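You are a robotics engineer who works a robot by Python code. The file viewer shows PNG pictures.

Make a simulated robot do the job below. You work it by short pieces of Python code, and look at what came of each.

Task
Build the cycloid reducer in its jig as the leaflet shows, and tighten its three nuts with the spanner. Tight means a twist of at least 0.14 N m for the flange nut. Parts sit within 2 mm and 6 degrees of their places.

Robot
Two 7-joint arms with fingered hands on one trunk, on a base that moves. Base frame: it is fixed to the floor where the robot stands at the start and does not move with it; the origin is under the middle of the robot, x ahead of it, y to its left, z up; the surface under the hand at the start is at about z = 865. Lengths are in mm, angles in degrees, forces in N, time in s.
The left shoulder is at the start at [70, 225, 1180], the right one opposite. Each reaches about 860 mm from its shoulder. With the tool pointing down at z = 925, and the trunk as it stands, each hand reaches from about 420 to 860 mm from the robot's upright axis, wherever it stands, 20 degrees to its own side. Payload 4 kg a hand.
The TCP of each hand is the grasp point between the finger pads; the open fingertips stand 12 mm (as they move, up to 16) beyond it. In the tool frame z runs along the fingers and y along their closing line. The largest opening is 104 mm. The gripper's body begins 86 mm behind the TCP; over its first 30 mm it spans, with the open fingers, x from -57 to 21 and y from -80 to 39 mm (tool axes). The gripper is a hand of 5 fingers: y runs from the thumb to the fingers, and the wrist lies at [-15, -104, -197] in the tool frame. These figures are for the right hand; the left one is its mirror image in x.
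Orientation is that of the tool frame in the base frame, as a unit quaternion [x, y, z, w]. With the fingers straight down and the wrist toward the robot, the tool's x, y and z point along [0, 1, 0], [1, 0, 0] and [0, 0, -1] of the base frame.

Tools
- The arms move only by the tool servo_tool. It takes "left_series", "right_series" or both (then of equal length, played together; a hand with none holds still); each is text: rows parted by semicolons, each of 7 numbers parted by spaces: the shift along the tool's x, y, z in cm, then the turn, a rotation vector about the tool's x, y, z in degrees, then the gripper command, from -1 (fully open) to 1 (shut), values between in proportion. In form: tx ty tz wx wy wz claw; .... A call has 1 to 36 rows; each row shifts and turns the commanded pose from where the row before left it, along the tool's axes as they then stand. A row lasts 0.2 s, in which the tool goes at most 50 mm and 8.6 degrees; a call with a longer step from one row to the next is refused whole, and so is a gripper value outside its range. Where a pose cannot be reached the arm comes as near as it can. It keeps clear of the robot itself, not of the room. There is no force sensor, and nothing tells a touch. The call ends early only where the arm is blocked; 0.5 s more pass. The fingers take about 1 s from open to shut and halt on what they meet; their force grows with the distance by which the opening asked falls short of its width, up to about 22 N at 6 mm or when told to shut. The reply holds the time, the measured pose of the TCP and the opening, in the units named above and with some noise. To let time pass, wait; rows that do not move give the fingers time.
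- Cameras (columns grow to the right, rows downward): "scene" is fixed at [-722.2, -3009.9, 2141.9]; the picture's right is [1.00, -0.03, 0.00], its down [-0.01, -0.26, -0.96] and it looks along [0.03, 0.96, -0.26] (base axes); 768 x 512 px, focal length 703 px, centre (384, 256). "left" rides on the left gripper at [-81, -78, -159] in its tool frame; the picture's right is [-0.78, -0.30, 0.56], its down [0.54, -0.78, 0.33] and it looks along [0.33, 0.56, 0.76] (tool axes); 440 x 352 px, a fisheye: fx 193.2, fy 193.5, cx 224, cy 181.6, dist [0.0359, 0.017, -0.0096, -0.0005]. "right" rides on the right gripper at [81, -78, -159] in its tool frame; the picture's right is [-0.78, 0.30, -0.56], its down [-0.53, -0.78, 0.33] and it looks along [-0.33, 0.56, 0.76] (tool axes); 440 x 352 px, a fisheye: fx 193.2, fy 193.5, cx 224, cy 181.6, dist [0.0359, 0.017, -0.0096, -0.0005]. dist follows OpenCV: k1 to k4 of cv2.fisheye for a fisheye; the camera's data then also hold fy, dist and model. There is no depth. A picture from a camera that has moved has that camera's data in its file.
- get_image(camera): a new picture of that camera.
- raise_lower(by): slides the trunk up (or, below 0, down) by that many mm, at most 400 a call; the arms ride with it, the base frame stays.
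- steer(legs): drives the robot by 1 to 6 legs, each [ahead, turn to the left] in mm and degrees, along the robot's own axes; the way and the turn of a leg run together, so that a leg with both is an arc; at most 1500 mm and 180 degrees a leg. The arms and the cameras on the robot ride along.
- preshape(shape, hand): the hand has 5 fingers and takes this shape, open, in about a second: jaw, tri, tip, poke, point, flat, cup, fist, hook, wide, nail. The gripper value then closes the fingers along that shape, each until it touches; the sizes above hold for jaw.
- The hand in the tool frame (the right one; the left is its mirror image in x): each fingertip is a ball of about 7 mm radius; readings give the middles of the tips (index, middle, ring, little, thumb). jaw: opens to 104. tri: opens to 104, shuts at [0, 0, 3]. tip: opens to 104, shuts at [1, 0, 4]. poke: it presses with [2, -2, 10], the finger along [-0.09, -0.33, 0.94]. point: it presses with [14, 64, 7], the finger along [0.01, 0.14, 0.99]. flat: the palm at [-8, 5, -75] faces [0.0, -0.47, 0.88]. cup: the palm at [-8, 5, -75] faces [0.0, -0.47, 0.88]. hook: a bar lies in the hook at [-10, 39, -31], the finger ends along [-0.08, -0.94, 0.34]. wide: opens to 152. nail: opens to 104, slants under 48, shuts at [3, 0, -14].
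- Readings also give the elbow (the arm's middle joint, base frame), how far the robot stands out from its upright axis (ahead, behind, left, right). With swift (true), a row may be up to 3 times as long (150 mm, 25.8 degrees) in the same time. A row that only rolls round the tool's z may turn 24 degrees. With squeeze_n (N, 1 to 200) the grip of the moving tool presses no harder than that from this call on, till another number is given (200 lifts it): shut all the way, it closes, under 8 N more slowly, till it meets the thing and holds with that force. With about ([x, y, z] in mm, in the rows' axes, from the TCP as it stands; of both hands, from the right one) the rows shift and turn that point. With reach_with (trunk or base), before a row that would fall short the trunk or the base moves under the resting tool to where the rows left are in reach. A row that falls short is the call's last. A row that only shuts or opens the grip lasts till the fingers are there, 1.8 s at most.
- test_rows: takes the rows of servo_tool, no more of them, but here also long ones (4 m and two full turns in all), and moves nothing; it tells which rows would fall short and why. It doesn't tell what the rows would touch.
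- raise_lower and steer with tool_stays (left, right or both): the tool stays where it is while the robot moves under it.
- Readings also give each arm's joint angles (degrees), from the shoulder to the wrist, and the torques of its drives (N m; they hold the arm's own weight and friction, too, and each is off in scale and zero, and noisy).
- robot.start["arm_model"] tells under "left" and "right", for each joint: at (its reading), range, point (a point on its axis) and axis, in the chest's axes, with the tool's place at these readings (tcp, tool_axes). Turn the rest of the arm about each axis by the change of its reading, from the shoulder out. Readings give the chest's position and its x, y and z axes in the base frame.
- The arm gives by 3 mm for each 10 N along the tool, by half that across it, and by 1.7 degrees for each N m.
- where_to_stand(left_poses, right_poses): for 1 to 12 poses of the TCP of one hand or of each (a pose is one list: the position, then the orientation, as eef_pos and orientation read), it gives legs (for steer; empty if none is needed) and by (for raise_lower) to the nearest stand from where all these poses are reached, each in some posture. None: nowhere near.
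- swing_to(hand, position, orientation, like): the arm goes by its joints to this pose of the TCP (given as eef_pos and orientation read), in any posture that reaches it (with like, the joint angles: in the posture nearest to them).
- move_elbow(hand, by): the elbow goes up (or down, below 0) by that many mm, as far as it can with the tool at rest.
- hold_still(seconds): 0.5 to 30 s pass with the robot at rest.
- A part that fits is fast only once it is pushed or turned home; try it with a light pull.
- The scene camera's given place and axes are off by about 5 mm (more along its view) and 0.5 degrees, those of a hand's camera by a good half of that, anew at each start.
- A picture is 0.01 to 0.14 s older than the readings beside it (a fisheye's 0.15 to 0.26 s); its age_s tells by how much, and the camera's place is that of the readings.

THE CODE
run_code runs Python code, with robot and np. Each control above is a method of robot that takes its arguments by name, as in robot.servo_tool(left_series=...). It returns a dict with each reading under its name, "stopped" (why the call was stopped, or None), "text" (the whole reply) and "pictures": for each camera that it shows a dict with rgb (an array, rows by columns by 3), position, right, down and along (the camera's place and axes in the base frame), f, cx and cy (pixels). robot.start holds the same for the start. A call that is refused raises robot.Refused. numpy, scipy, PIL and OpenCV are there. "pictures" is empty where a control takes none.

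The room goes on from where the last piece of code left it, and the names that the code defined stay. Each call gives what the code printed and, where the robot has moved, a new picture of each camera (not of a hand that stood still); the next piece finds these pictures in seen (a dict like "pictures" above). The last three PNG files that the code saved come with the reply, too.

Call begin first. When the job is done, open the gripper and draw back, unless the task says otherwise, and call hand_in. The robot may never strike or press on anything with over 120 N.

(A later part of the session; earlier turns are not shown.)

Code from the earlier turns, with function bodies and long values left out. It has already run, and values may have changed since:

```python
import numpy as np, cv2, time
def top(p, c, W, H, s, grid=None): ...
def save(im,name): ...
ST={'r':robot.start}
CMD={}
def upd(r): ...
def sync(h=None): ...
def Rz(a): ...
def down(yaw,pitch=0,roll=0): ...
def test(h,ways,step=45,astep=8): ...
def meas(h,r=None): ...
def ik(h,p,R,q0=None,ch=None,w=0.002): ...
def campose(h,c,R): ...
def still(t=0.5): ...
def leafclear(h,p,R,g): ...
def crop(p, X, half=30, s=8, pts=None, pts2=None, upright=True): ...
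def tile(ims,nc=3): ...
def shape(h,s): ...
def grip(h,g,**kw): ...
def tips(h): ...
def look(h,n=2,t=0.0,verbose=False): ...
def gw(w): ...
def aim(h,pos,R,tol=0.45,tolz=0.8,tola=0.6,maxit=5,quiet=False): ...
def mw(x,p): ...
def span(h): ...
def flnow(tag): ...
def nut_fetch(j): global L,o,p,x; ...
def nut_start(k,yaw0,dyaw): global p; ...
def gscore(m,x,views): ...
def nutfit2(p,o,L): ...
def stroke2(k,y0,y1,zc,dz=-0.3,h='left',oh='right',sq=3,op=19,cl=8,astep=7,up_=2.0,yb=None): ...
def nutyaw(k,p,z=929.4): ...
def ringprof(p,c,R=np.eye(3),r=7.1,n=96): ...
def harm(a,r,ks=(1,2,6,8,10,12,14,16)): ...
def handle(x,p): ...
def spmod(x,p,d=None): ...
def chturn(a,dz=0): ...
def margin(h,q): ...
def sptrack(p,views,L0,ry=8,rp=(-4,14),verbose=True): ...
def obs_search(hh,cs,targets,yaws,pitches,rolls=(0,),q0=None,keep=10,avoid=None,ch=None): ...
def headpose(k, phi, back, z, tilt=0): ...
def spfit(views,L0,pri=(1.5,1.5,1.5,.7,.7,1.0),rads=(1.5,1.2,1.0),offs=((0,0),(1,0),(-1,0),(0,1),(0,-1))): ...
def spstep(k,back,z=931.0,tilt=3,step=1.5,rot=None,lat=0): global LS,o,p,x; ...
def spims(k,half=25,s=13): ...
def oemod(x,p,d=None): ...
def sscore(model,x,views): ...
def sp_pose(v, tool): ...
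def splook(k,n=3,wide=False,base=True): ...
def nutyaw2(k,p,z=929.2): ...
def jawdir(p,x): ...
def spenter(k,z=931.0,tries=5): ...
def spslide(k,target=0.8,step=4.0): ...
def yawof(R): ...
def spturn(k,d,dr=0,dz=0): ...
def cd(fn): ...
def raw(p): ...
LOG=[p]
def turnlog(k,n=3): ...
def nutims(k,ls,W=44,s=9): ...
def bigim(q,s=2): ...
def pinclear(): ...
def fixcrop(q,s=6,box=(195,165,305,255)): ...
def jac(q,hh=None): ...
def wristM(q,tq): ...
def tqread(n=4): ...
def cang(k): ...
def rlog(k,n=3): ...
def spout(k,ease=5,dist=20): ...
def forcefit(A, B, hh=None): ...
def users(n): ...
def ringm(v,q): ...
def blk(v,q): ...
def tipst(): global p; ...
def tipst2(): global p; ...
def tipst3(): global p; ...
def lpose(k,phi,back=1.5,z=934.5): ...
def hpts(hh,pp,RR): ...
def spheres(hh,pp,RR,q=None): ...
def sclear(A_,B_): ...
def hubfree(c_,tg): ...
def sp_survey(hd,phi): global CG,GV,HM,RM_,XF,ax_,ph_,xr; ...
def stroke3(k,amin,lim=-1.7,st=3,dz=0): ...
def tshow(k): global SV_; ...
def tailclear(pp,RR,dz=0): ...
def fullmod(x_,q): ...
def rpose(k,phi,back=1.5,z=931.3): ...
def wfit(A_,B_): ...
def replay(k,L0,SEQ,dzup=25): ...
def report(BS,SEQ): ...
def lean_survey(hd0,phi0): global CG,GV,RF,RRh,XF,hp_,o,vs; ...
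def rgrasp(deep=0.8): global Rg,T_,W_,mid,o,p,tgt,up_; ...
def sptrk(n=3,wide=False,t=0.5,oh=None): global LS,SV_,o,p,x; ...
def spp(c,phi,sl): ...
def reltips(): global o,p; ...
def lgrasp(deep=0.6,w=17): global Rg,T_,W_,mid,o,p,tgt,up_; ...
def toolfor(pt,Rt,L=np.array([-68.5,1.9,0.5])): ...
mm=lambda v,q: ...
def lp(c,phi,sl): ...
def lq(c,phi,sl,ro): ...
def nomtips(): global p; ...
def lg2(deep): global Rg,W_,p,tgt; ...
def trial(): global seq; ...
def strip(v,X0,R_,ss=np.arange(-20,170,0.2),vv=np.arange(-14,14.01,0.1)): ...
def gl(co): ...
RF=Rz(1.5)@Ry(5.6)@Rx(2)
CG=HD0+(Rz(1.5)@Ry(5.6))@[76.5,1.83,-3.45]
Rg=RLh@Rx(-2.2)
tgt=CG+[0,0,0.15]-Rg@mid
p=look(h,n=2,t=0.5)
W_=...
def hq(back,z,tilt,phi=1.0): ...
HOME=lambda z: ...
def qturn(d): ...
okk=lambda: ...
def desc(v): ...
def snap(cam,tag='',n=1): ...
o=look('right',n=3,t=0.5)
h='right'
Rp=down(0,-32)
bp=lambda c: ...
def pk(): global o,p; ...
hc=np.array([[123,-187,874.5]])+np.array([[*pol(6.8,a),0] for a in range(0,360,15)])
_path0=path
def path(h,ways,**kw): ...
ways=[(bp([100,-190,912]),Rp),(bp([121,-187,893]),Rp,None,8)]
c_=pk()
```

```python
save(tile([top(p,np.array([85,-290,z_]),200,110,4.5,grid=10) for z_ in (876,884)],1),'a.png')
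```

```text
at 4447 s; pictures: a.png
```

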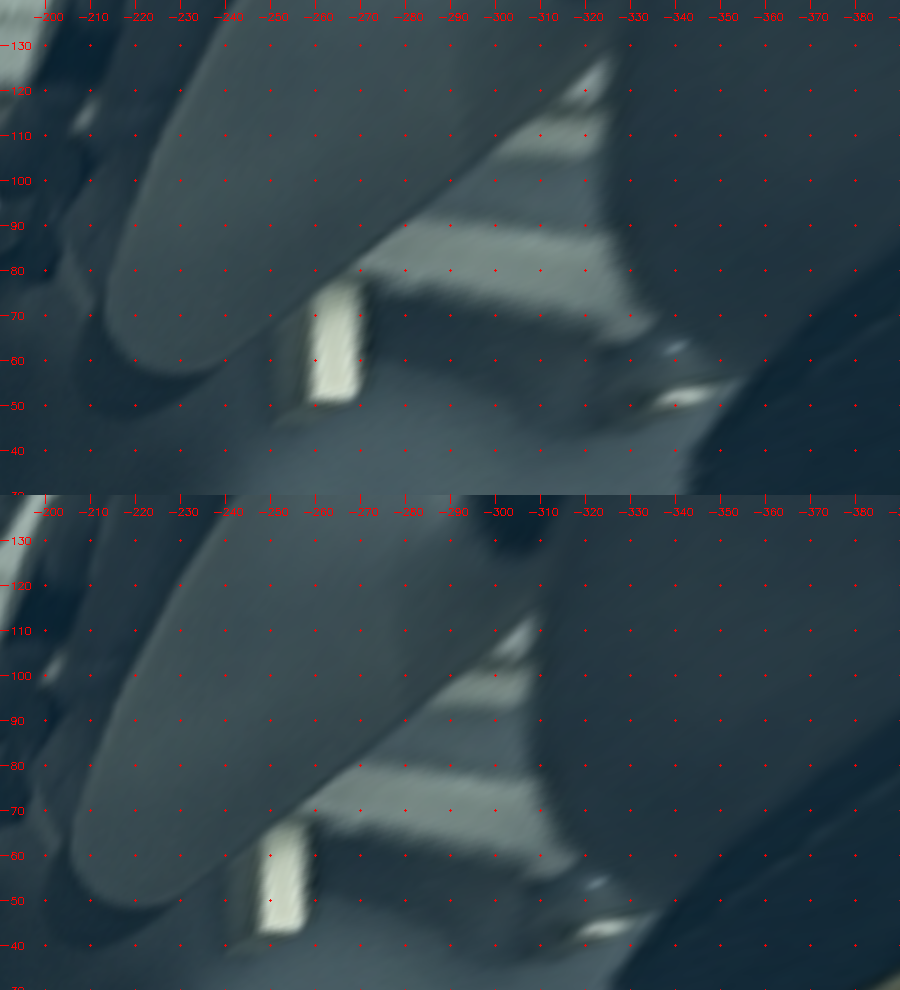

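```python
path(h,[(CMD[h][0]+[-20,-8,0.6],None,None,3)],clear=-100); c_=pk()
im1=top(p,np.array([85,-290,878]),200,110,4.5,grid=10)
path(h,[(CMD[h][0]+[82-c_[0],-229-c_[1],0],None,None,3)],clear=-100); c_=pk()
path(h,[(CMD[h][0]+[0,0,8],None,None,2),(CMD[h][0]+[-10,0,40],None,None,8)],clear=-100)
path(h,[campose('right',[-10,-300,1100],down(10))],step=15,astep=5,clear=-100)
p=look(h,n=3,t=0.5); o=look('left',n=3)
save(tile([im1]+[top(v,np.array([85,-305,877]),200,110,4.5,grid=10) for v in (p,o)],1),'a.png')
```

```text
tip [  82.5 -201.3  878.7] lag [0.1 0.8 1.5] [2.0, -0.9, 3.1] [19.53, -2.25, 9.12, 2.95, -0.55, -0.06, 0.33]
tip [  82.9 -229.3  881.3] lag [-3.2  0.1  2.7] [2.3, 3.4, 4.2] [20.33, -1.91, 9.54, 3.43, -0.63, 0.15, 0.33]
loc 435 pts 48 edges 113 med 0.25 in 0.76 d [-2.36  0.48 -1.21  0.17  0.06 -0.17] sd [0.19 0.18 0.16]
at 4458 s; pictures: scene, right, a.png
```

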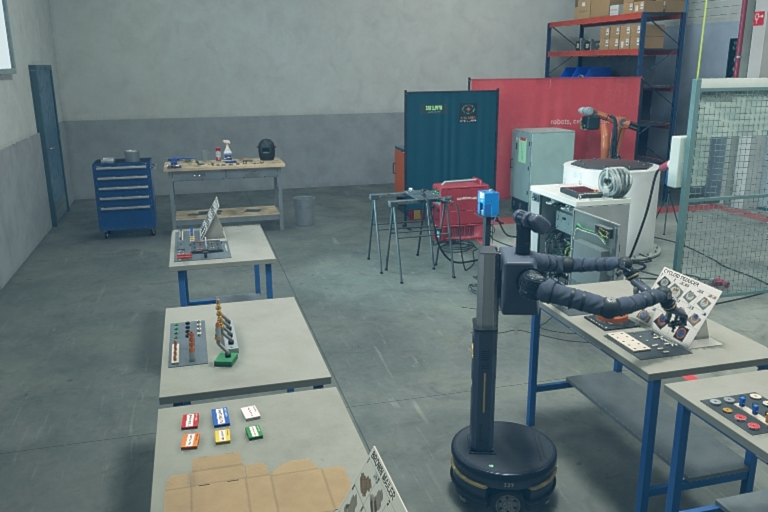

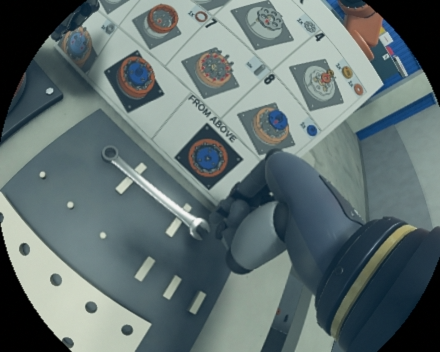

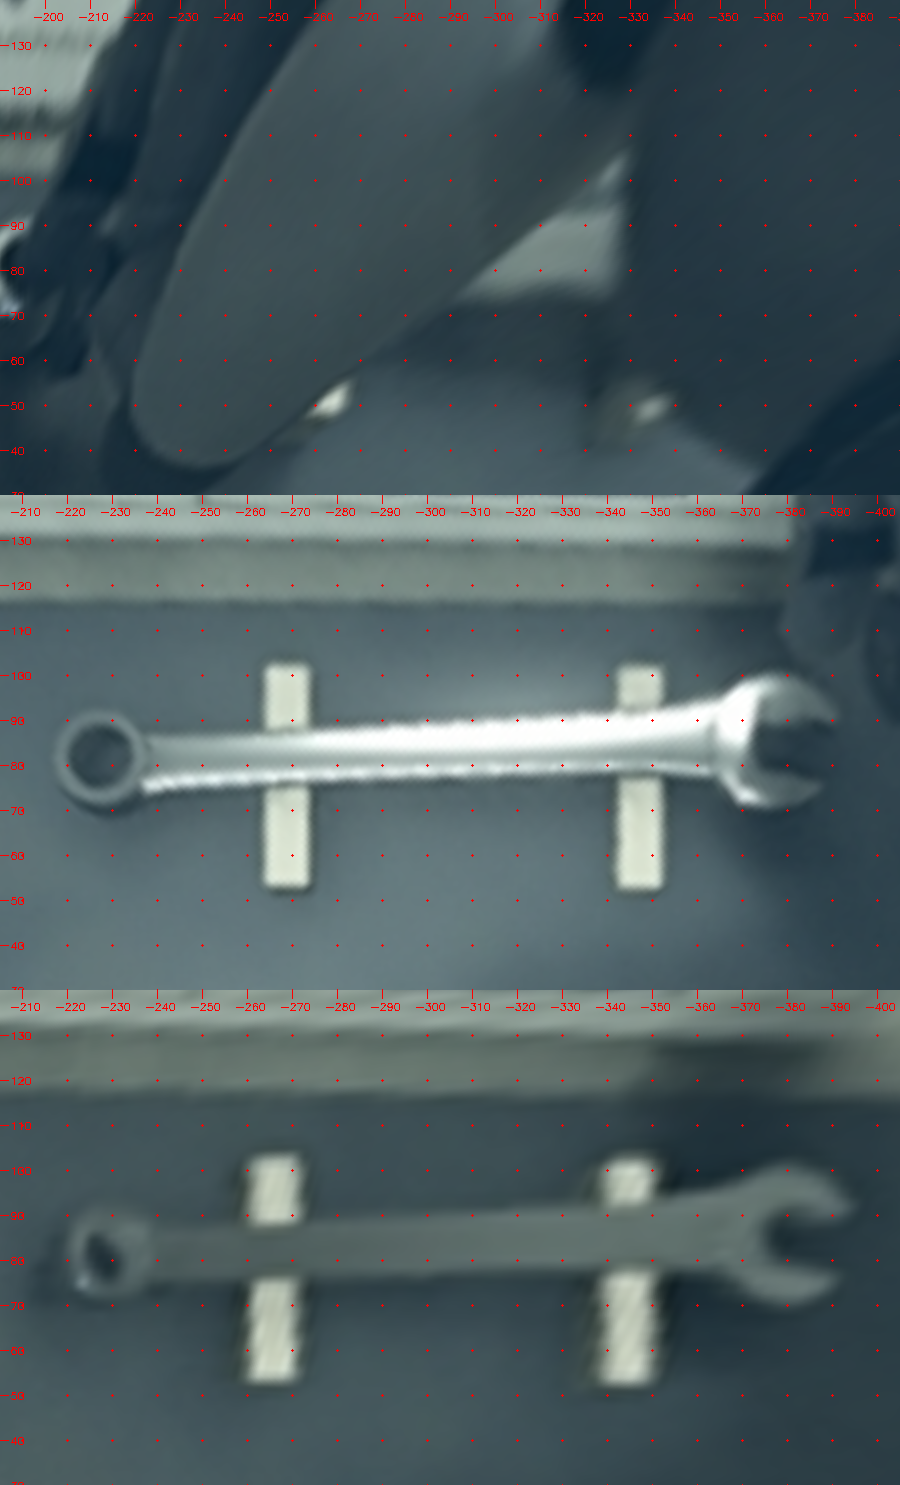

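```python
c0=np.array([75,-305,877.]); cand=[]
for q in LOG[:120]:
    if q['cam'] in ('left','right') and q['r']['time_s']<1500:
        d=c0-np.array(q['position']); L_=np.linalg.norm(d)
        if d@np.array(q['along'])/L_>0.7 and -d[2]/L_>0.8: cand.append((round(L_),q['id'],q['cam'],q['r']['time_s']))
cand.sort(); print(cand[:10])
save(tile([top(LOG[c[1]],np.array([85,-305,877]),200,110,4.5,grid=10) for c in cand[:3]],1),'a.png')
```

```text
[]
Traceback (most recent call last):
  File "code360", line 7, in <module>
    save(tile([top(LOG[c[1]],np.array([85,-305,877]),200,110,4.5,grid=10) for c in cand[:3]],1),'a.png')
         ~~~~^^^^^^^^^^^^^^^^^^^^^^^^^^^^^^^^^^^^^^^^^^^^^^^^^^^^^^^^^^^^^^^^^^^^^^^^^^^^^^^^^^
ValueError: max() iterable argument is empty
at 4458 s; pictures: none, as the robot has not moved
```

```python
print(LOG[0]['r']['time_s'])
pics=[]
for k_,v_ in list(globals().items()):
    L2=v_ if isinstance(v_,(list,tuple)) else (list(v_.values()) if isinstance(v_,dict) and 'rgb' not in v_ else [v_])
    for q in L2:
        if isinstance(q,dict) and 'rgb' in q and 'r' in q and q.get('cam') in ('left','right'): pics.append((k_,q))
cand=[]
for i,(k_,q) in enumerate(pics):
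    d=c0-np.array(q['position']); L_=np.linalg.norm(d)
    if q['r']['time_s']<2000 and d@np.array(q['along'])/L_>0.65 and -d[2]/L_>0.7: cand.append((round(L_),i,k_,q['r']['time_s']))
cand.sort(); print(cand[:10])
save(tile([top(pics[c[1]][1],np.array([85,-305,877]),200,110,4.5,grid=10) for c in cand[:3]],1),'a.png')
```

```text
3293.0
[(201, 652, 'NV', 1555.6), (201, 656, 'vs_', 1555.6), (201, 682, 'cands', 1555.6), (209, 668, 'cands', 397.4), (210, 669, 'cands', 398.5), (218, 653, 'NV', 1558.6), (218, 657, 'vs_', 1558.6), (218, 683, 'cands', 1558.6), (231, 650, 'NV', 1549.6), (231, 654, 'vs_', 1549.6)]
at 4458 s; pictures: a.png
```

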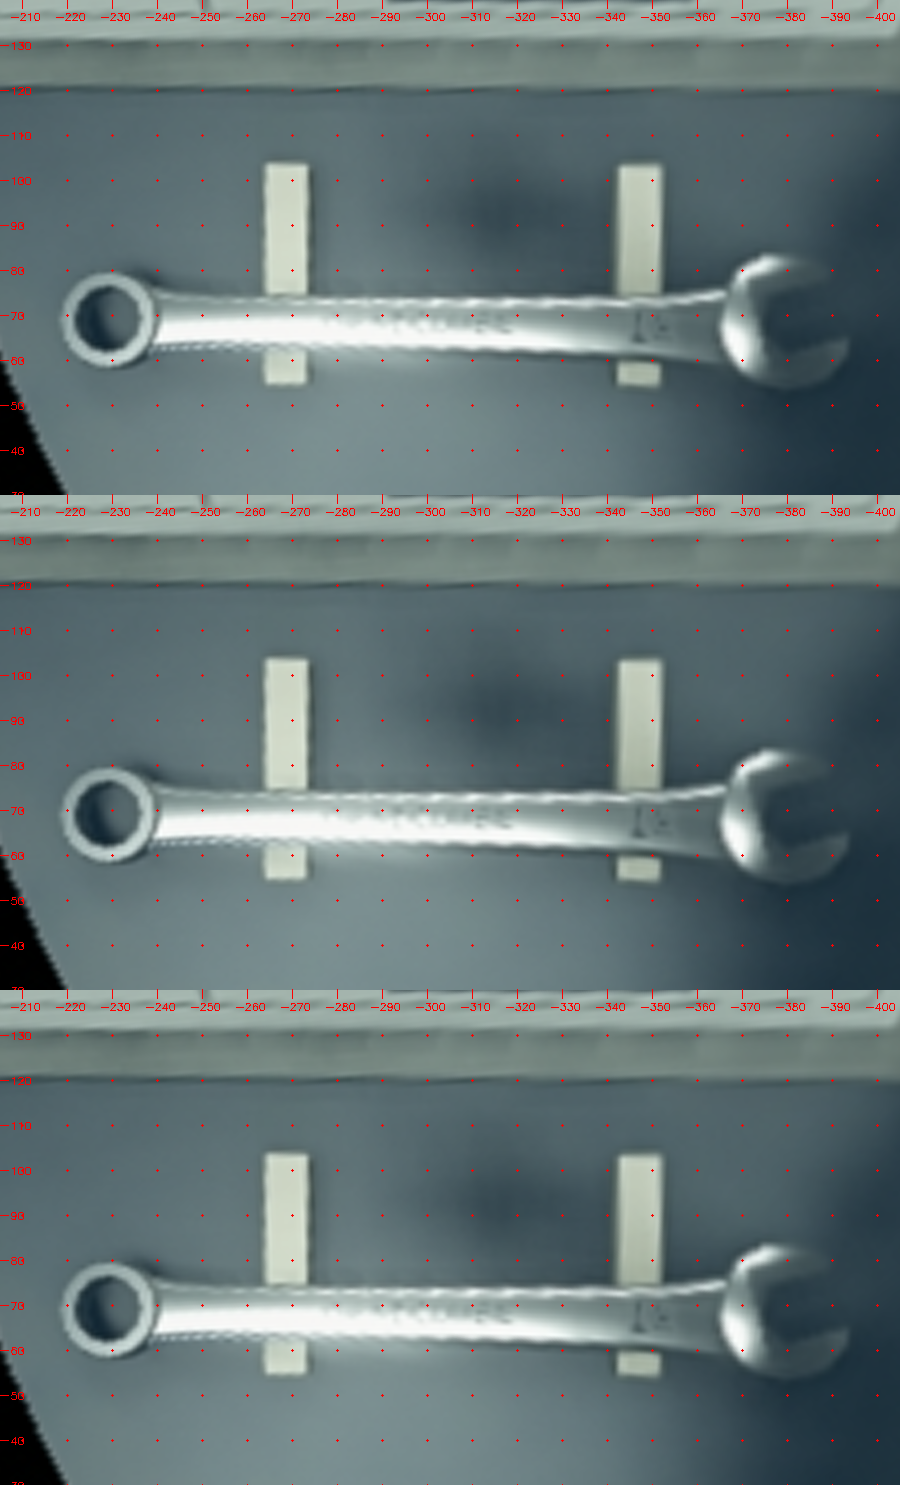

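```python
h='right'; CMD[h]=p['tool']
shape(h,'tri'); grip(h,gw(19),squeeze_n=5); still()
CG=np.array([83.7,-310.3,876.0]); RF=Rz(1.9)   # here: x across the handle, y along it
TNr=np.array([[8.6,11.9,3.9],[-8.8,12.0,4.1],[0,-12.5,2.7]])
Rg=down(1.9,6); tgt=CG+[0,0,0.3]-Rg@np.array([0,-0.3,3.35])
print(np.round(tgt+TNr@Rg.T-CG,1).tolist(),round(leafclear(h,tgt,Rg,gw(19))),round(leafclear(h,tgt,Rg,1)))
for pt_ in (-20,-42): print(pt_,round(ik(h,tgt+[-12,0,10],down(0,pt_))[1],2),round(sclear(spheres('left',*CMD['left']),spheres(h,tgt+[-12,0,10],down(0,pt_)))))
path(h,[(tgt+[0,0,45],Rg),(tgt+[0,0,20],Rg,None,8)],step=15,astep=5,clear=3)
aim(h,tgt+[0,0,20],Rg,tol=0.8,tolz=0.8,tola=0.7,maxit=4)
p=look(h,n=2,t=0.5); CMD[h]=p['tool']; path(h,[(tgt+[0,0,3],Rg,None,3)],clear=0)
def nomr():
    global p
    p=look(h,n=3,t=0.5); a_,R_=p['tool']; W_=(a_+TNr@R_.T-CG)@RF; print('closed tips would be',np.round(W_,2).tolist()); return W_
W_=nomr()
for i in range(5):
    e_=np.array([(W_[:2,0].mean()+W_[2,0])/2,W_[:,1].mean(),W_[:2,2].mean()+1.6])
    if abs(e_[2])<0.4 and abs(e_[0])<0.9 and abs(e_[1])<1.5: break
    path(h,[(CMD[h][0]-RF@e_*(1 if i==0 else 0.7),None,None,1.5)],clear=0); W_=nomr()
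save(tile([crop(p,CG,60,6,pts=np.array([CG+RF@[sg*6.3,s_,0] for s_ in range(-40,70,4) for sg in (1,-1)]))],1),'a.png')
```

```text
Traceback (most recent call last):
  File "code362", line 2, in <module>
    shape(h,'tri'); grip(h,gw(19),squeeze_n=5); still()
                    ~~~~^^^^^^^^^^^^^^^^^^^^^^
TypeError: path() takes 2 positional arguments but 4 were given
at 4459 s; pictures: scene, right
```

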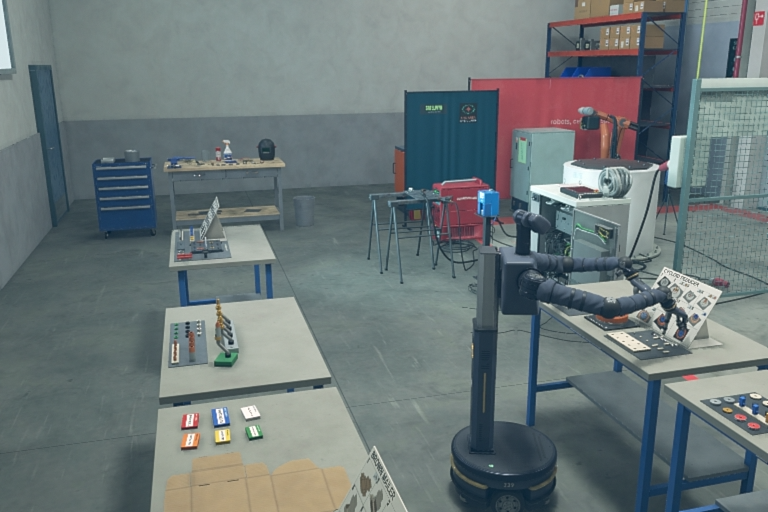

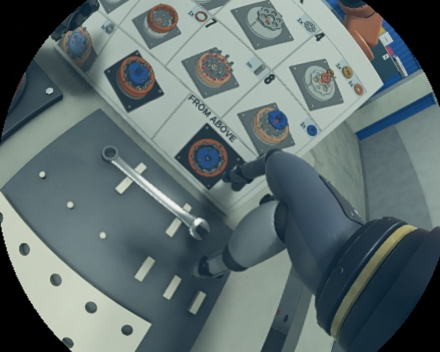

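```python
def _offs(h):
    a,R=meas(h); return np.linalg.norm(a-CMD[h][0]),np.degrees(np.arccos(np.clip((np.trace(R.T@CMD[h][1])-1)/2,-1,1)))
def path(h,ways,*args,**kw):
    d0,a0=_offs(h)
    if d0>9 or a0>4: raise RuntimeError('out of sync before move %.1f mm %.1f deg'%(d0,a0))
    r=_path0(h,ways,*args,**kw); d0,a0=_offs(h)
    if d0>9 or a0>4: print(r['text'][:600]); sync(h); raise RuntimeError('off by %.1f mm %.1f deg'%(d0,a0))
    return r
grip(h,gw(19),squeeze_n=5); still()
CG=np.array([83.7,-310.3,876.0]); RF=Rz(1.9)   # here: x across the handle, y along it
TNr=np.array([[8.6,11.9,3.9],[-8.8,12.0,4.1],[0,-12.5,2.7]])
Rg=down(1.9,6); tgt=CG+[0,0,0.3]-Rg@np.array([0,-0.3,3.35])
print(np.round(tgt+TNr@Rg.T-CG,1).tolist(),round(leafclear(h,tgt,Rg,gw(19))),round(leafclear(h,tgt,Rg,1)))
for pt_ in (-20,-42): print(pt_,round(ik(h,tgt+[-12,0,10],down(0,pt_))[1],2),round(sclear(spheres('left',*CMD['left']),spheres(h,tgt+[-12,0,10],down(0,pt_)))))
path(h,[(tgt+[0,0,45],Rg),(tgt+[0,0,20],Rg,None,8)],step=15,astep=5,clear=3)
aim(h,tgt+[0,0,20],Rg,tol=0.8,tolz=0.8,tola=0.7,maxit=4)
p=look(h,n=2,t=0.5); CMD[h]=p['tool']; path(h,[(tgt+[0,0,3],Rg,None,3)],clear=0)
def nomr():
    global p
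    p=look(h,n=3,t=0.5); a_,R_=p['tool']; W_=(a_+TNr@R_.T-CG)@RF; print('closed tips would be',np.round(W_,2).tolist()); return W_
W_=nomr()
for i in range(5):
    e_=np.array([(W_[:2,0].mean()+W_[2,0])/2,W_[:,1].mean(),W_[:2,2].mean()+1.6])
    if abs(e_[2])<0.4 and abs(e_[0])<0.9 and abs(e_[1])<1.5: break
    path(h,[(CMD[h][0]-RF@e_*(1 if i==0 else 0.7),None,None,1.5)],clear=0); W_=nomr()
save(tile([crop(p,CG,60,6,pts=np.array([CG+RF@[sg*6.3,s_,0] for s_ in range(-40,70,4) for sg in (1,-1)]))],1),'a.png')
```

```text
[[11.8, 9.0, -1.5], [12.4, -8.4, -1.7], [-12.1, -0.4, 2.2]] 28 28
-20 0.0 144
-42 0.0 176
aim right 3 [ 0.25 -0.37 -0.14] [0.04 0.09 0.03]
closed tips would be [[12.72, 10.18, 0.5], [12.74, -7.22, 0.24], [-11.44, 1.64, 4.32]]
closed tips would be [[11.73, 7.89, -1.34], [11.8, -9.52, -1.56], [-12.41, -0.71, 2.45]]
at 4472 s; pictures: scene, right, a.png
```

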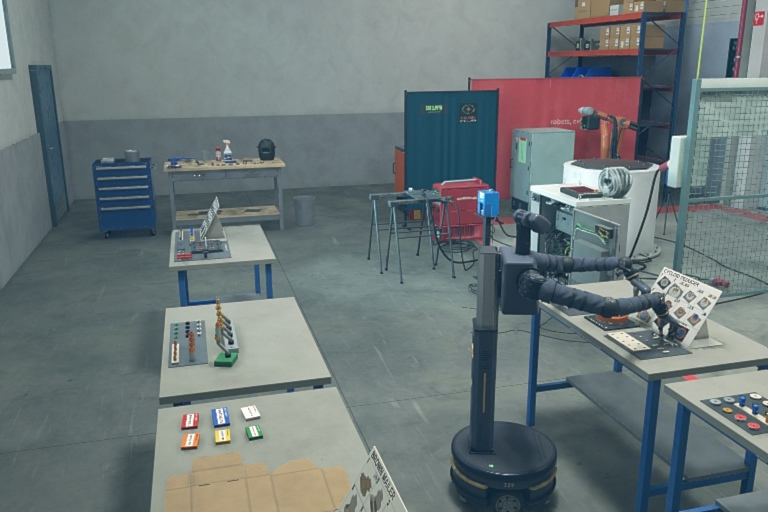

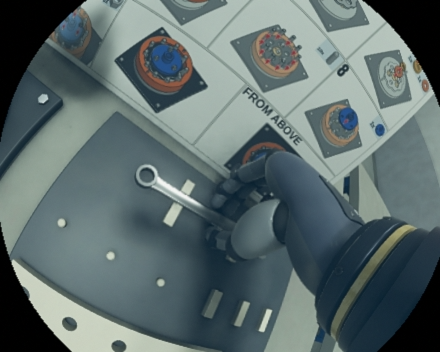

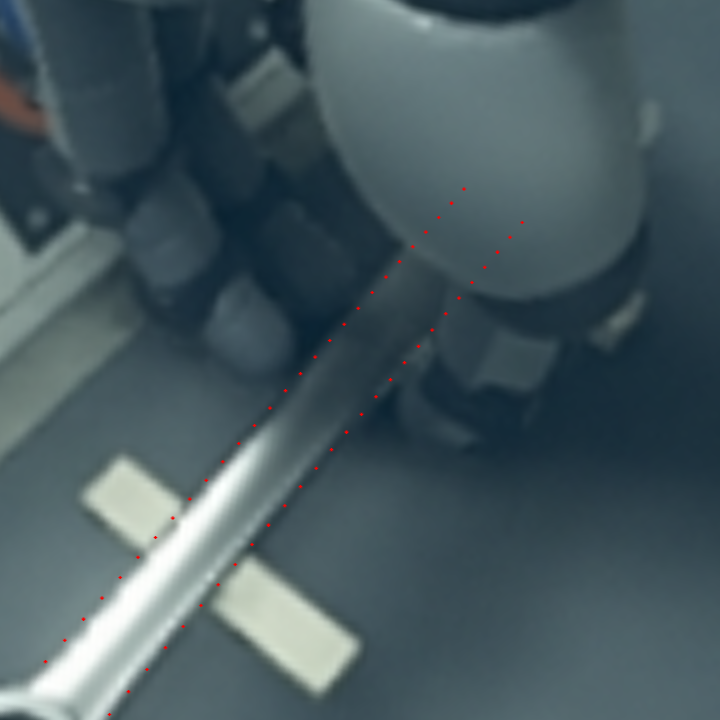

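```python
CMD[h]=p['tool']
grip(h,1,squeeze_n=5); print('span',span(h),tips(h)[[0,1,4]].tolist()); p1=look(h,n=1)
path(h,[(CMD[h][0]+[0,0,6],None,None,2)],clear=0); p=look(h,n=2,t=0.5); o=look('left',n=2); print('span',span(h),tips(h)[[0,1,4]].tolist())
save(tile([crop(p1,CG+[0,35,0],70,4.5),crop(p,CG+[0,35,0],70,4.5),crop(o,CG,70,4.5)],3),'a.png')
```

```text
span 22.5 [[8.5, 9.9, 4.2], [-9.3, 10.8, 3.8], [0.6, -12.6, 3.2]]
span 12.3 [[9.1, 7.1, 3.7], [-8.1, 6.2, 3.4], [-0.5, -5.2, 2.7]]
at 4475 s; pictures: scene, right, a.png
```

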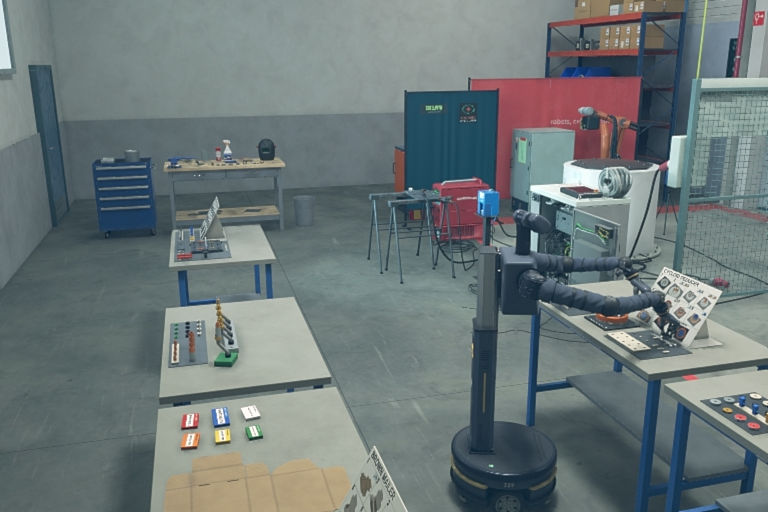

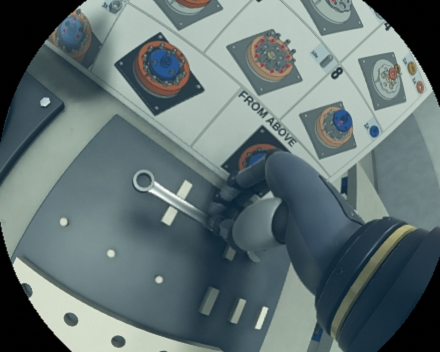

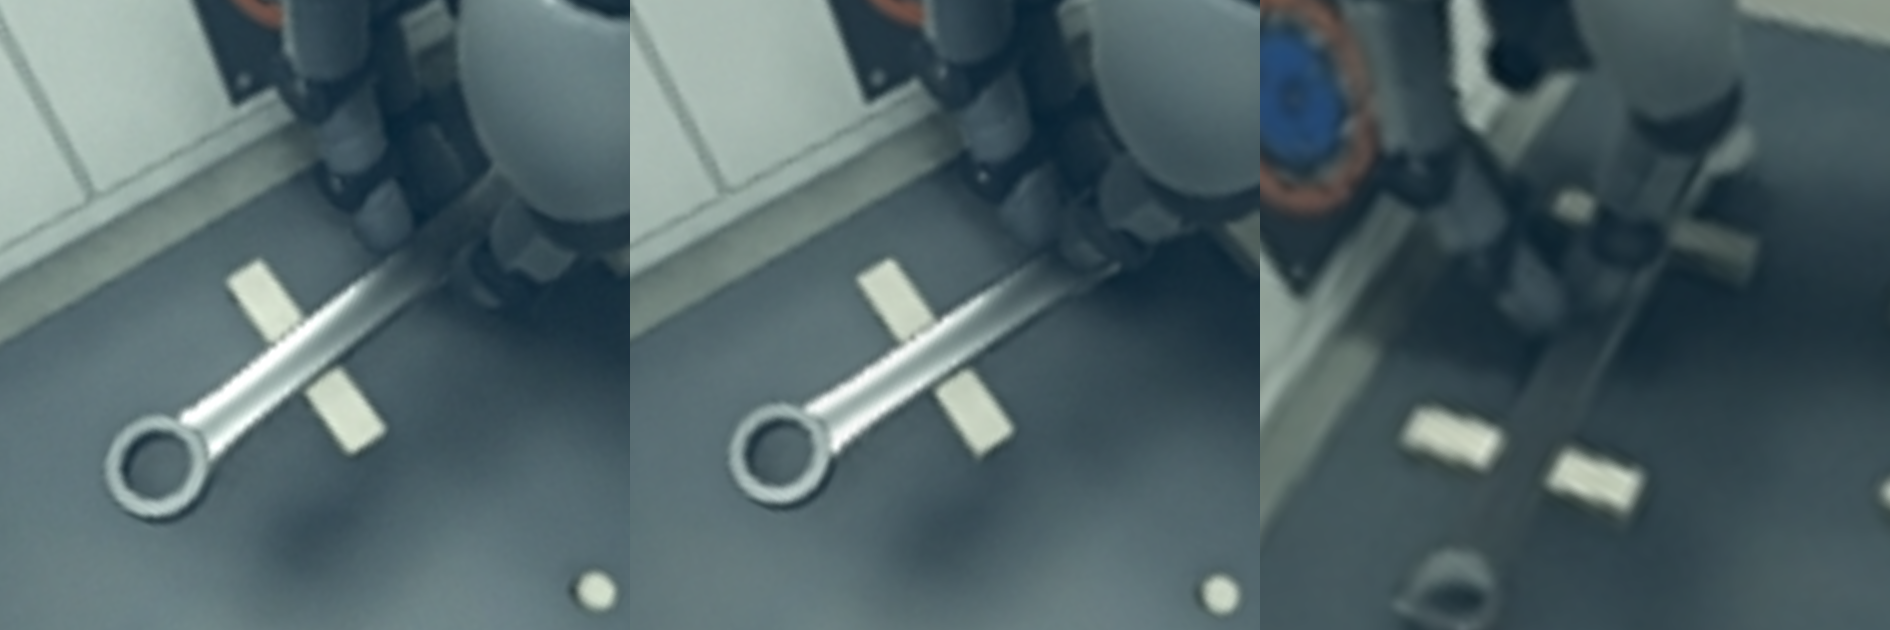

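```python
path(h,[(CMD[h][0]+[0,0,15],None,None,4)],clear=0); grip(h,gw(19))
path(h,[campose('right',[-5,-310,1100],down(10))],step=15,astep=5)
p=look(h,n=3,t=0.5); o=look('left',n=3); V1=[p,o]
path(h,[campose('right',[-10,-250,1100],down(-10))],step=15,astep=5); V1.append(look(h,n=3,t=0.5))
save(tile([top(v,np.array([85,-305,876]),200,80,5,grid=10) for v in V1],1),'a.png')
```

```text
at 4481 s; pictures: scene, right, a.png
```

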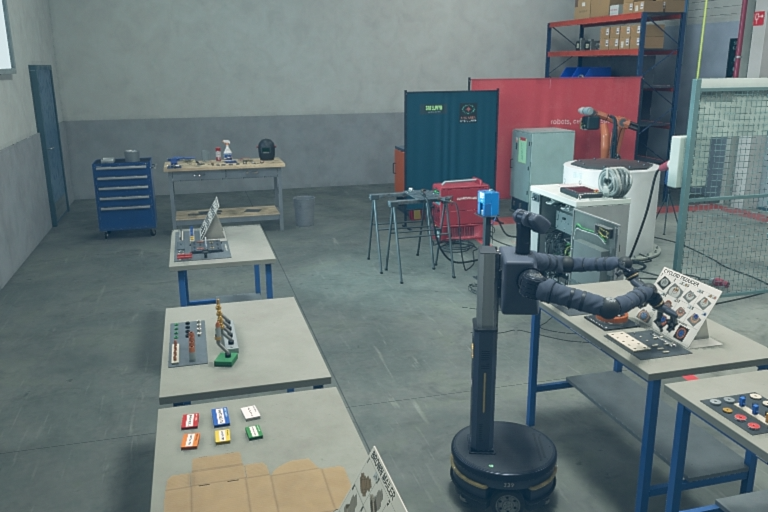

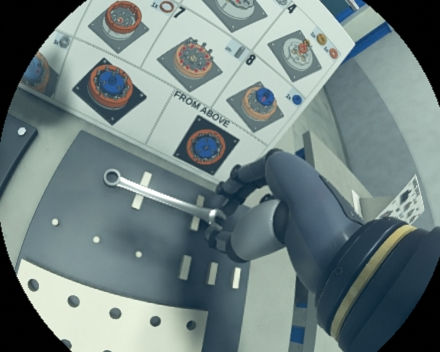

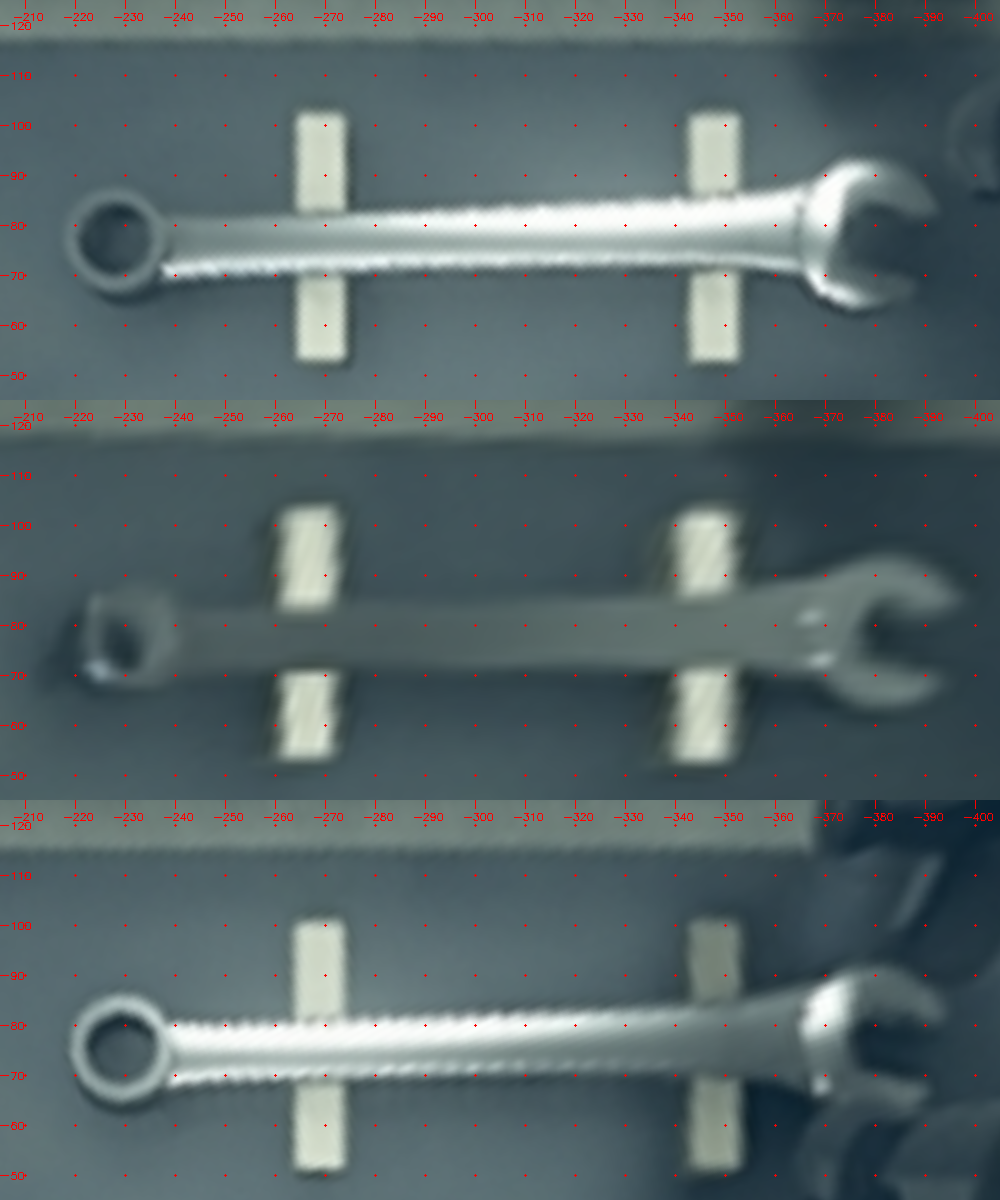

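```python
CG=np.array([77.9,-310.8,876.0]); RF=Rz(1.4)
Rg=down(1.4,2.5); tgt=CG+[0,0,-1.2]-Rg@np.array([0,-0.3,3.35])
path(h,[(tgt+[0,0,45],Rg),(tgt+[0,0,20],Rg,None,8)],step=15,astep=5,clear=3)
aim(h,tgt+[0,0,20],Rg,tol=0.8,tolz=0.8,tola=0.7,maxit=4)
p=look(h,n=2,t=0.5); CMD[h]=p['tool']; path(h,[(tgt+[0,0,3],Rg,None,3)],clear=0)
W_=nomr()
for i in range(5):
    e_=np.array([(W_[:2,0].mean()+W_[2,0])/2,W_[:,1].mean(),W_[:2,2].mean()+2.3])
    if abs(e_[2])<0.35 and abs(e_[0])<0.9 and abs(e_[1])<1.2: break
    path(h,[(CMD[h][0]-RF@e_*(1 if i==0 else 0.7),None,None,1.5)],clear=0); W_=nomr()
print(np.round(p['tool'][0]-CMD[h][0],1),tips(h)[[0,1,4]].tolist(),ST['r']['right_joint torques'])
save(tile([crop(p,CG,60,6,pts=np.array([CG+RF@[sg*6.3,s_,0] for s_ in range(-40,70,4) for sg in (1,-1)]))],1),'a.png')
```

```text
loc 451 pts 57 edges 100 med 0.25 in 0.69 d [-0.72  0.64 -1.07  0.12  0.1   0.06] sd [0.13 0.15 0.12]
aim right 1 [ 0.32 -0.67 -0.35] [-0.02 -0.22 -0.06]
loc 452 pts 57 edges 98 med 0.27 in 0.69 d [-0.77  0.61 -1.08  0.13  0.1   0.06] sd [0.13 0.15 0.12]
loc 453 pts 57 edges 87 med 0.27 in 0.66 d [-1.06  0.85 -0.57  0.11 -0.02  0.06] sd [0.12 0.15 0.12]
closed tips would be [[12.3, 7.85, -0.47], [12.37, -9.55, -0.72], [-12.02, -0.73, 1.88]]
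loc 454 pts 55 edges 86 med 0.26 in 0.71 d [-1.13  0.25 -1.41  0.07  0.05  0.18] sd [0.12 0.14 0.12]
closed tips would be [[12.01, 8.14, -2.14], [12.08, -9.26, -2.38], [-12.31, -0.45, 0.22]]
[ 0.  -1.3 -1.1] [[8.0, 16.3, 4.1], [-9.0, 16.3, 4.7], [-0.2, -16.8, 3.3]] [25.74, -2.12, 9.87, 1.7, -0.31, 0.31, 0.35]
at 4488 s; pictures: scene, right, a.png
```

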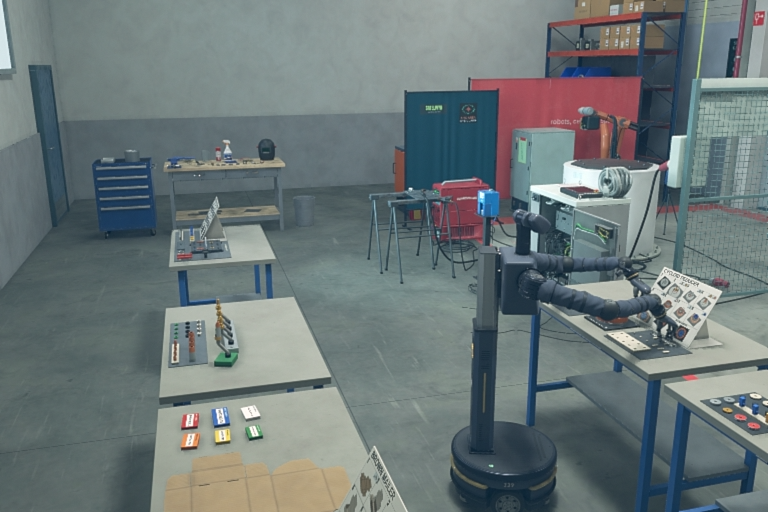

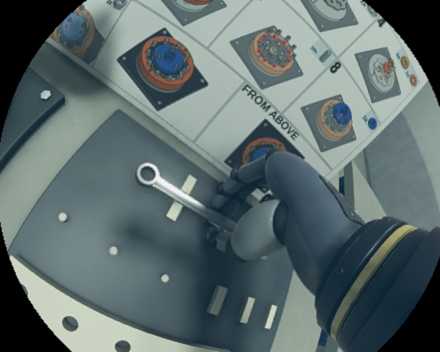

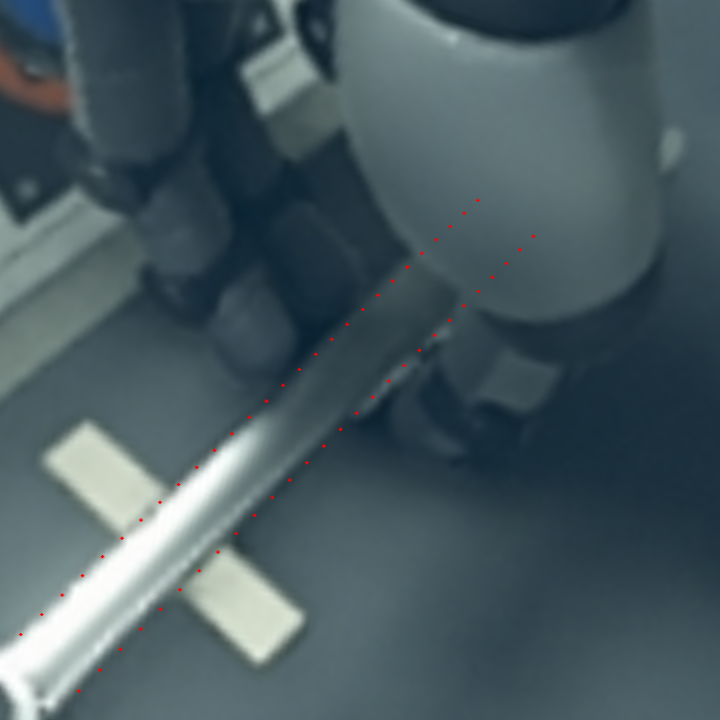

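```python
CMD[h]=p['tool']
grip(h,1,squeeze_n=7); print('span',span(h),tips(h)[[0,1,4]].tolist()); p1=look(h,n=1)
still(2.0); p=look(h,n=2); o=look('left',n=2); print('span',span(h),tips(h)[[0,1,4]].tolist())
save(tile([crop(p1,CG+[0,35,0],70,4.5),crop(p,CG+[0,35,0],70,4.5),crop(o,CG,70,4.5)],3),'a.png')
```

```text
span 25.6 [[9.1, 11.1, 3.8], [-9.7, 11.5, 3.6], [0.2, -14.5, 3.7]]
loc 455 pts 56 edges 87 med 0.27 in 0.70 d [-1.17  0.25 -1.34  0.08  0.07  0.16] sd [0.13 0.15 0.12]
loc 456 pts 55 edges 87 med 0.25 in 0.70 d [-1.17  0.24 -1.41  0.06  0.05  0.18] sd [0.12 0.14 0.12]
span 25.6 [[9.1, 11.1, 3.8], [-8.9, 10.0, 4.3], [0.2, -14.5, 3.7]]
at 4491 s; pictures: scene, right, a.png
```

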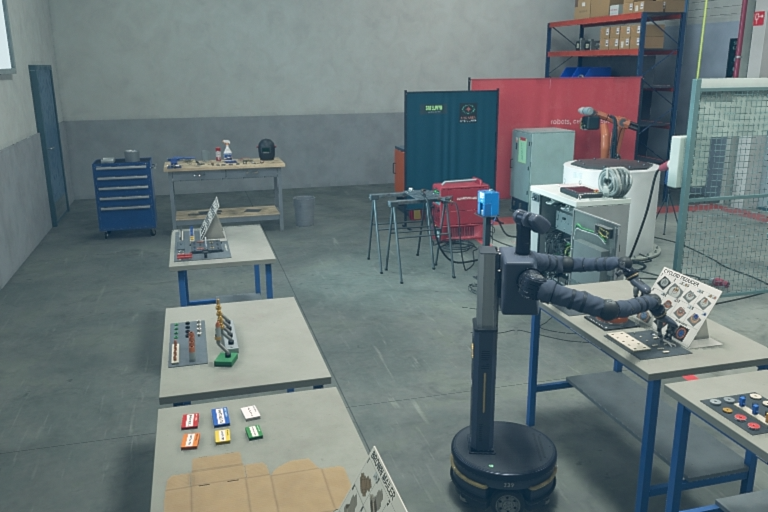

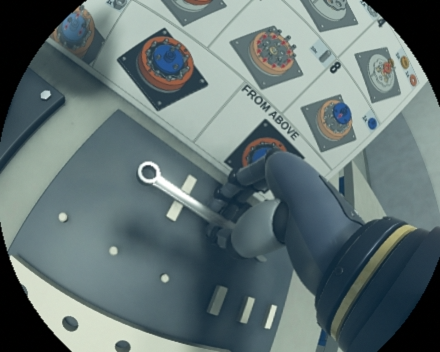

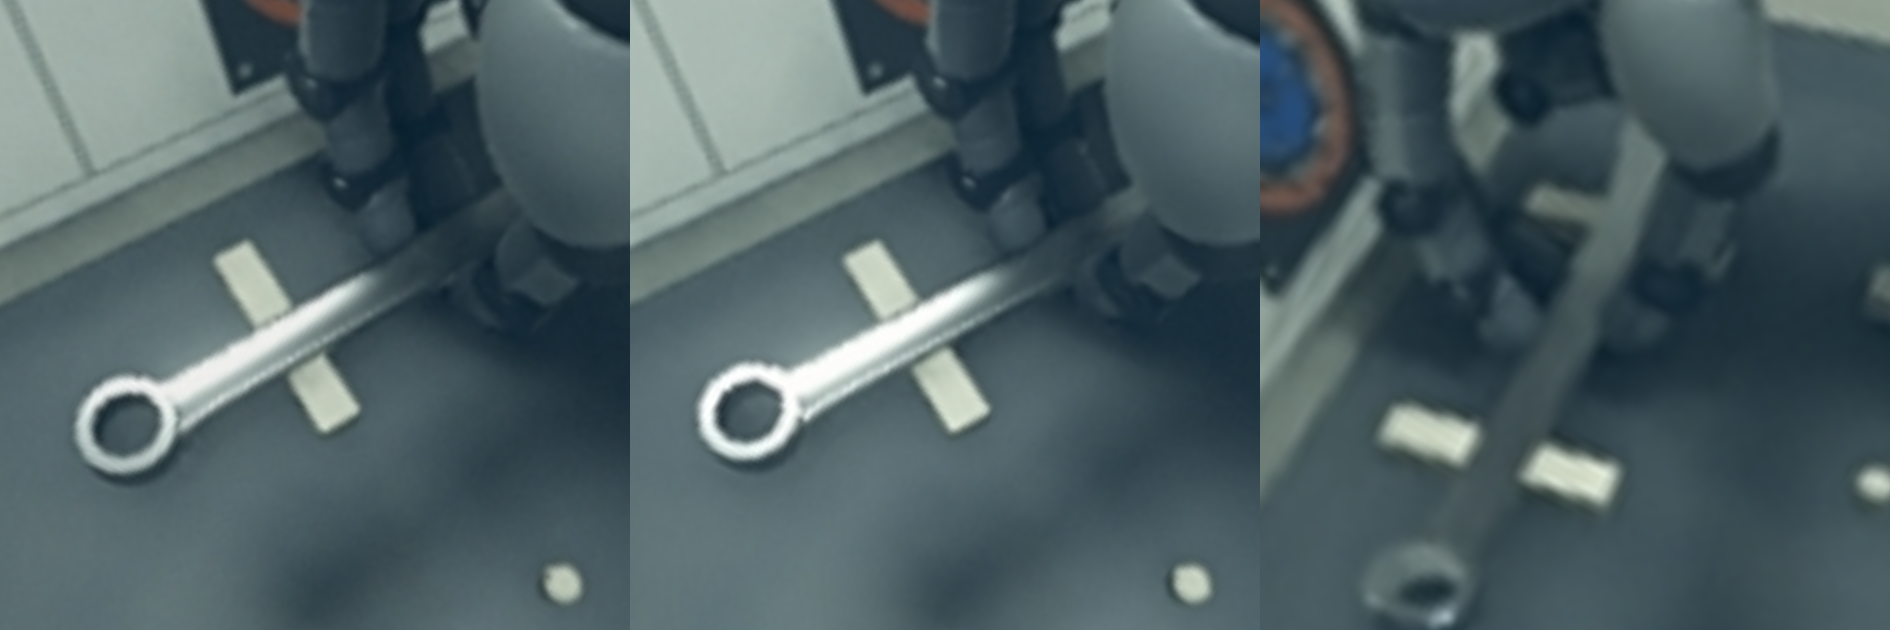

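```python
path(h,[(CMD[h][0]+[0,0,3],None,None,1.5)],clear=0); print('span',span(h),tips(h)[[0,1,4]].tolist()); p1=look(h,n=1,t=0.5)
for i in range(4):
    if span(h)<18: break
    still(1.5); print('span',span(h),tips(h)[[0,1,4]].tolist())
p=look(h,n=2); o=look('left',n=2)
save(tile([crop(p1,CG+[0,35,0],70,4.5),crop(p,CG+[0,35,0],70,4.5),crop(o,CG,90,3.5)],3),'a.png')
```

```text
span 25.6 [[9.1, 11.1, 3.8], [-9.1, 11.1, 3.4], [0.2, -14.5, 3.7]]
span 25.6 [[9.1, 11.1, 3.8], [-9.1, 11.1, 3.4], [0.2, -14.5, 3.7]]
span 25.6 [[9.1, 11.1, 3.8], [-9.1, 11.1, 3.4], [0.2, -14.5, 3.7]]
span 25.6 [[9.1, 11.1, 3.8], [-9.1, 11.1, 3.4], [0.2, -14.5, 3.7]]
span 25.6 [[9.1, 11.1, 3.8], [-9.1, 11.1, 3.4], [0.2, -14.5, 3.7]]
at 4499 s; pictures: scene, right, a.png
```

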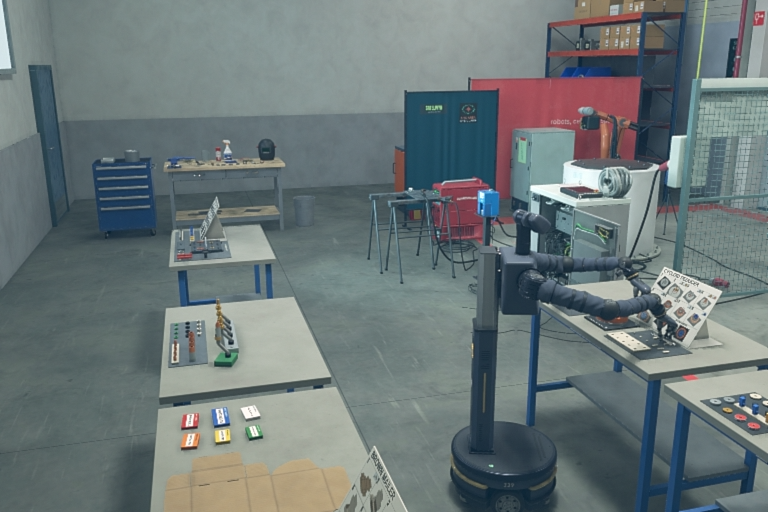

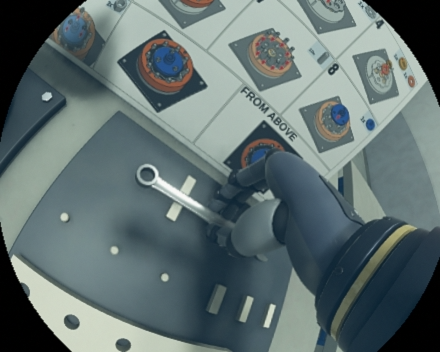

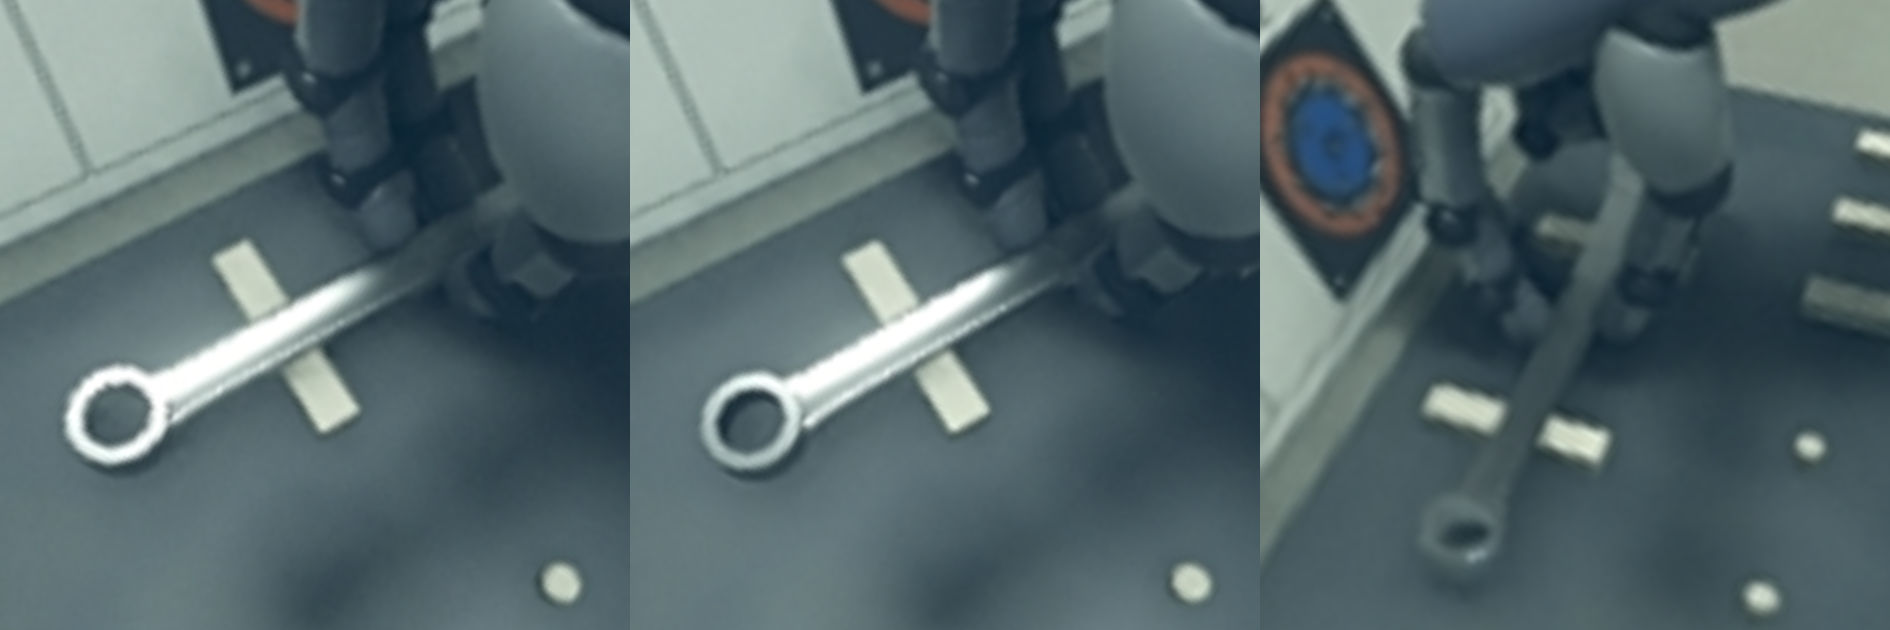

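```python
upd(robot.servo_tool(right_series='0 0 0 0 0 0 1; 0 0 0 0 0 0 1; 0 0 0 0 0 0 1',squeeze_n=18)); print('span',span(h),tips(h)[[0,1,4]].tolist()); p1=look(h,n=1)
for i in range(5):
    if span(h)<18: break
    still(1.5); print('span',span(h),tips(h)[[0,1,4]].tolist())
p=look(h,n=2,t=0.5); o=look('left',n=2)
save(tile([crop(p1,CG+[0,35,0],70,4.5),crop(p,CG+[0,35,0],70,4.5),crop(o,CG,90,3.5)],3),'a.png')
```

```text
span 22.7 [[9.5, 9.7, 3.6], [-9.1, 9.7, 4.2], [0.1, -13.0, 2.8]]
span 23.7 [[7.7, 10.7, 4.1], [-10.5, 10.4, 3.2], [0.1, -13.0, 2.8]]
span 23.8 [[8.3, 10.3, 4.5], [-10.5, 10.4, 3.2], [0.5, -13.5, 2.0]]
span 23.8 [[8.3, 10.3, 4.5], [-10.5, 10.4, 3.2], [0.5, -13.5, 2.0]]
span 23.8 [[8.3, 10.3, 4.5], [-10.5, 10.4, 3.2], [0.5, -13.5, 2.0]]
span 23.8 [[8.3, 10.3, 4.5], [-10.5, 10.4, 3.2], [0.5, -13.5, 2.0]]
at 4507 s; pictures: scene, a.png
```

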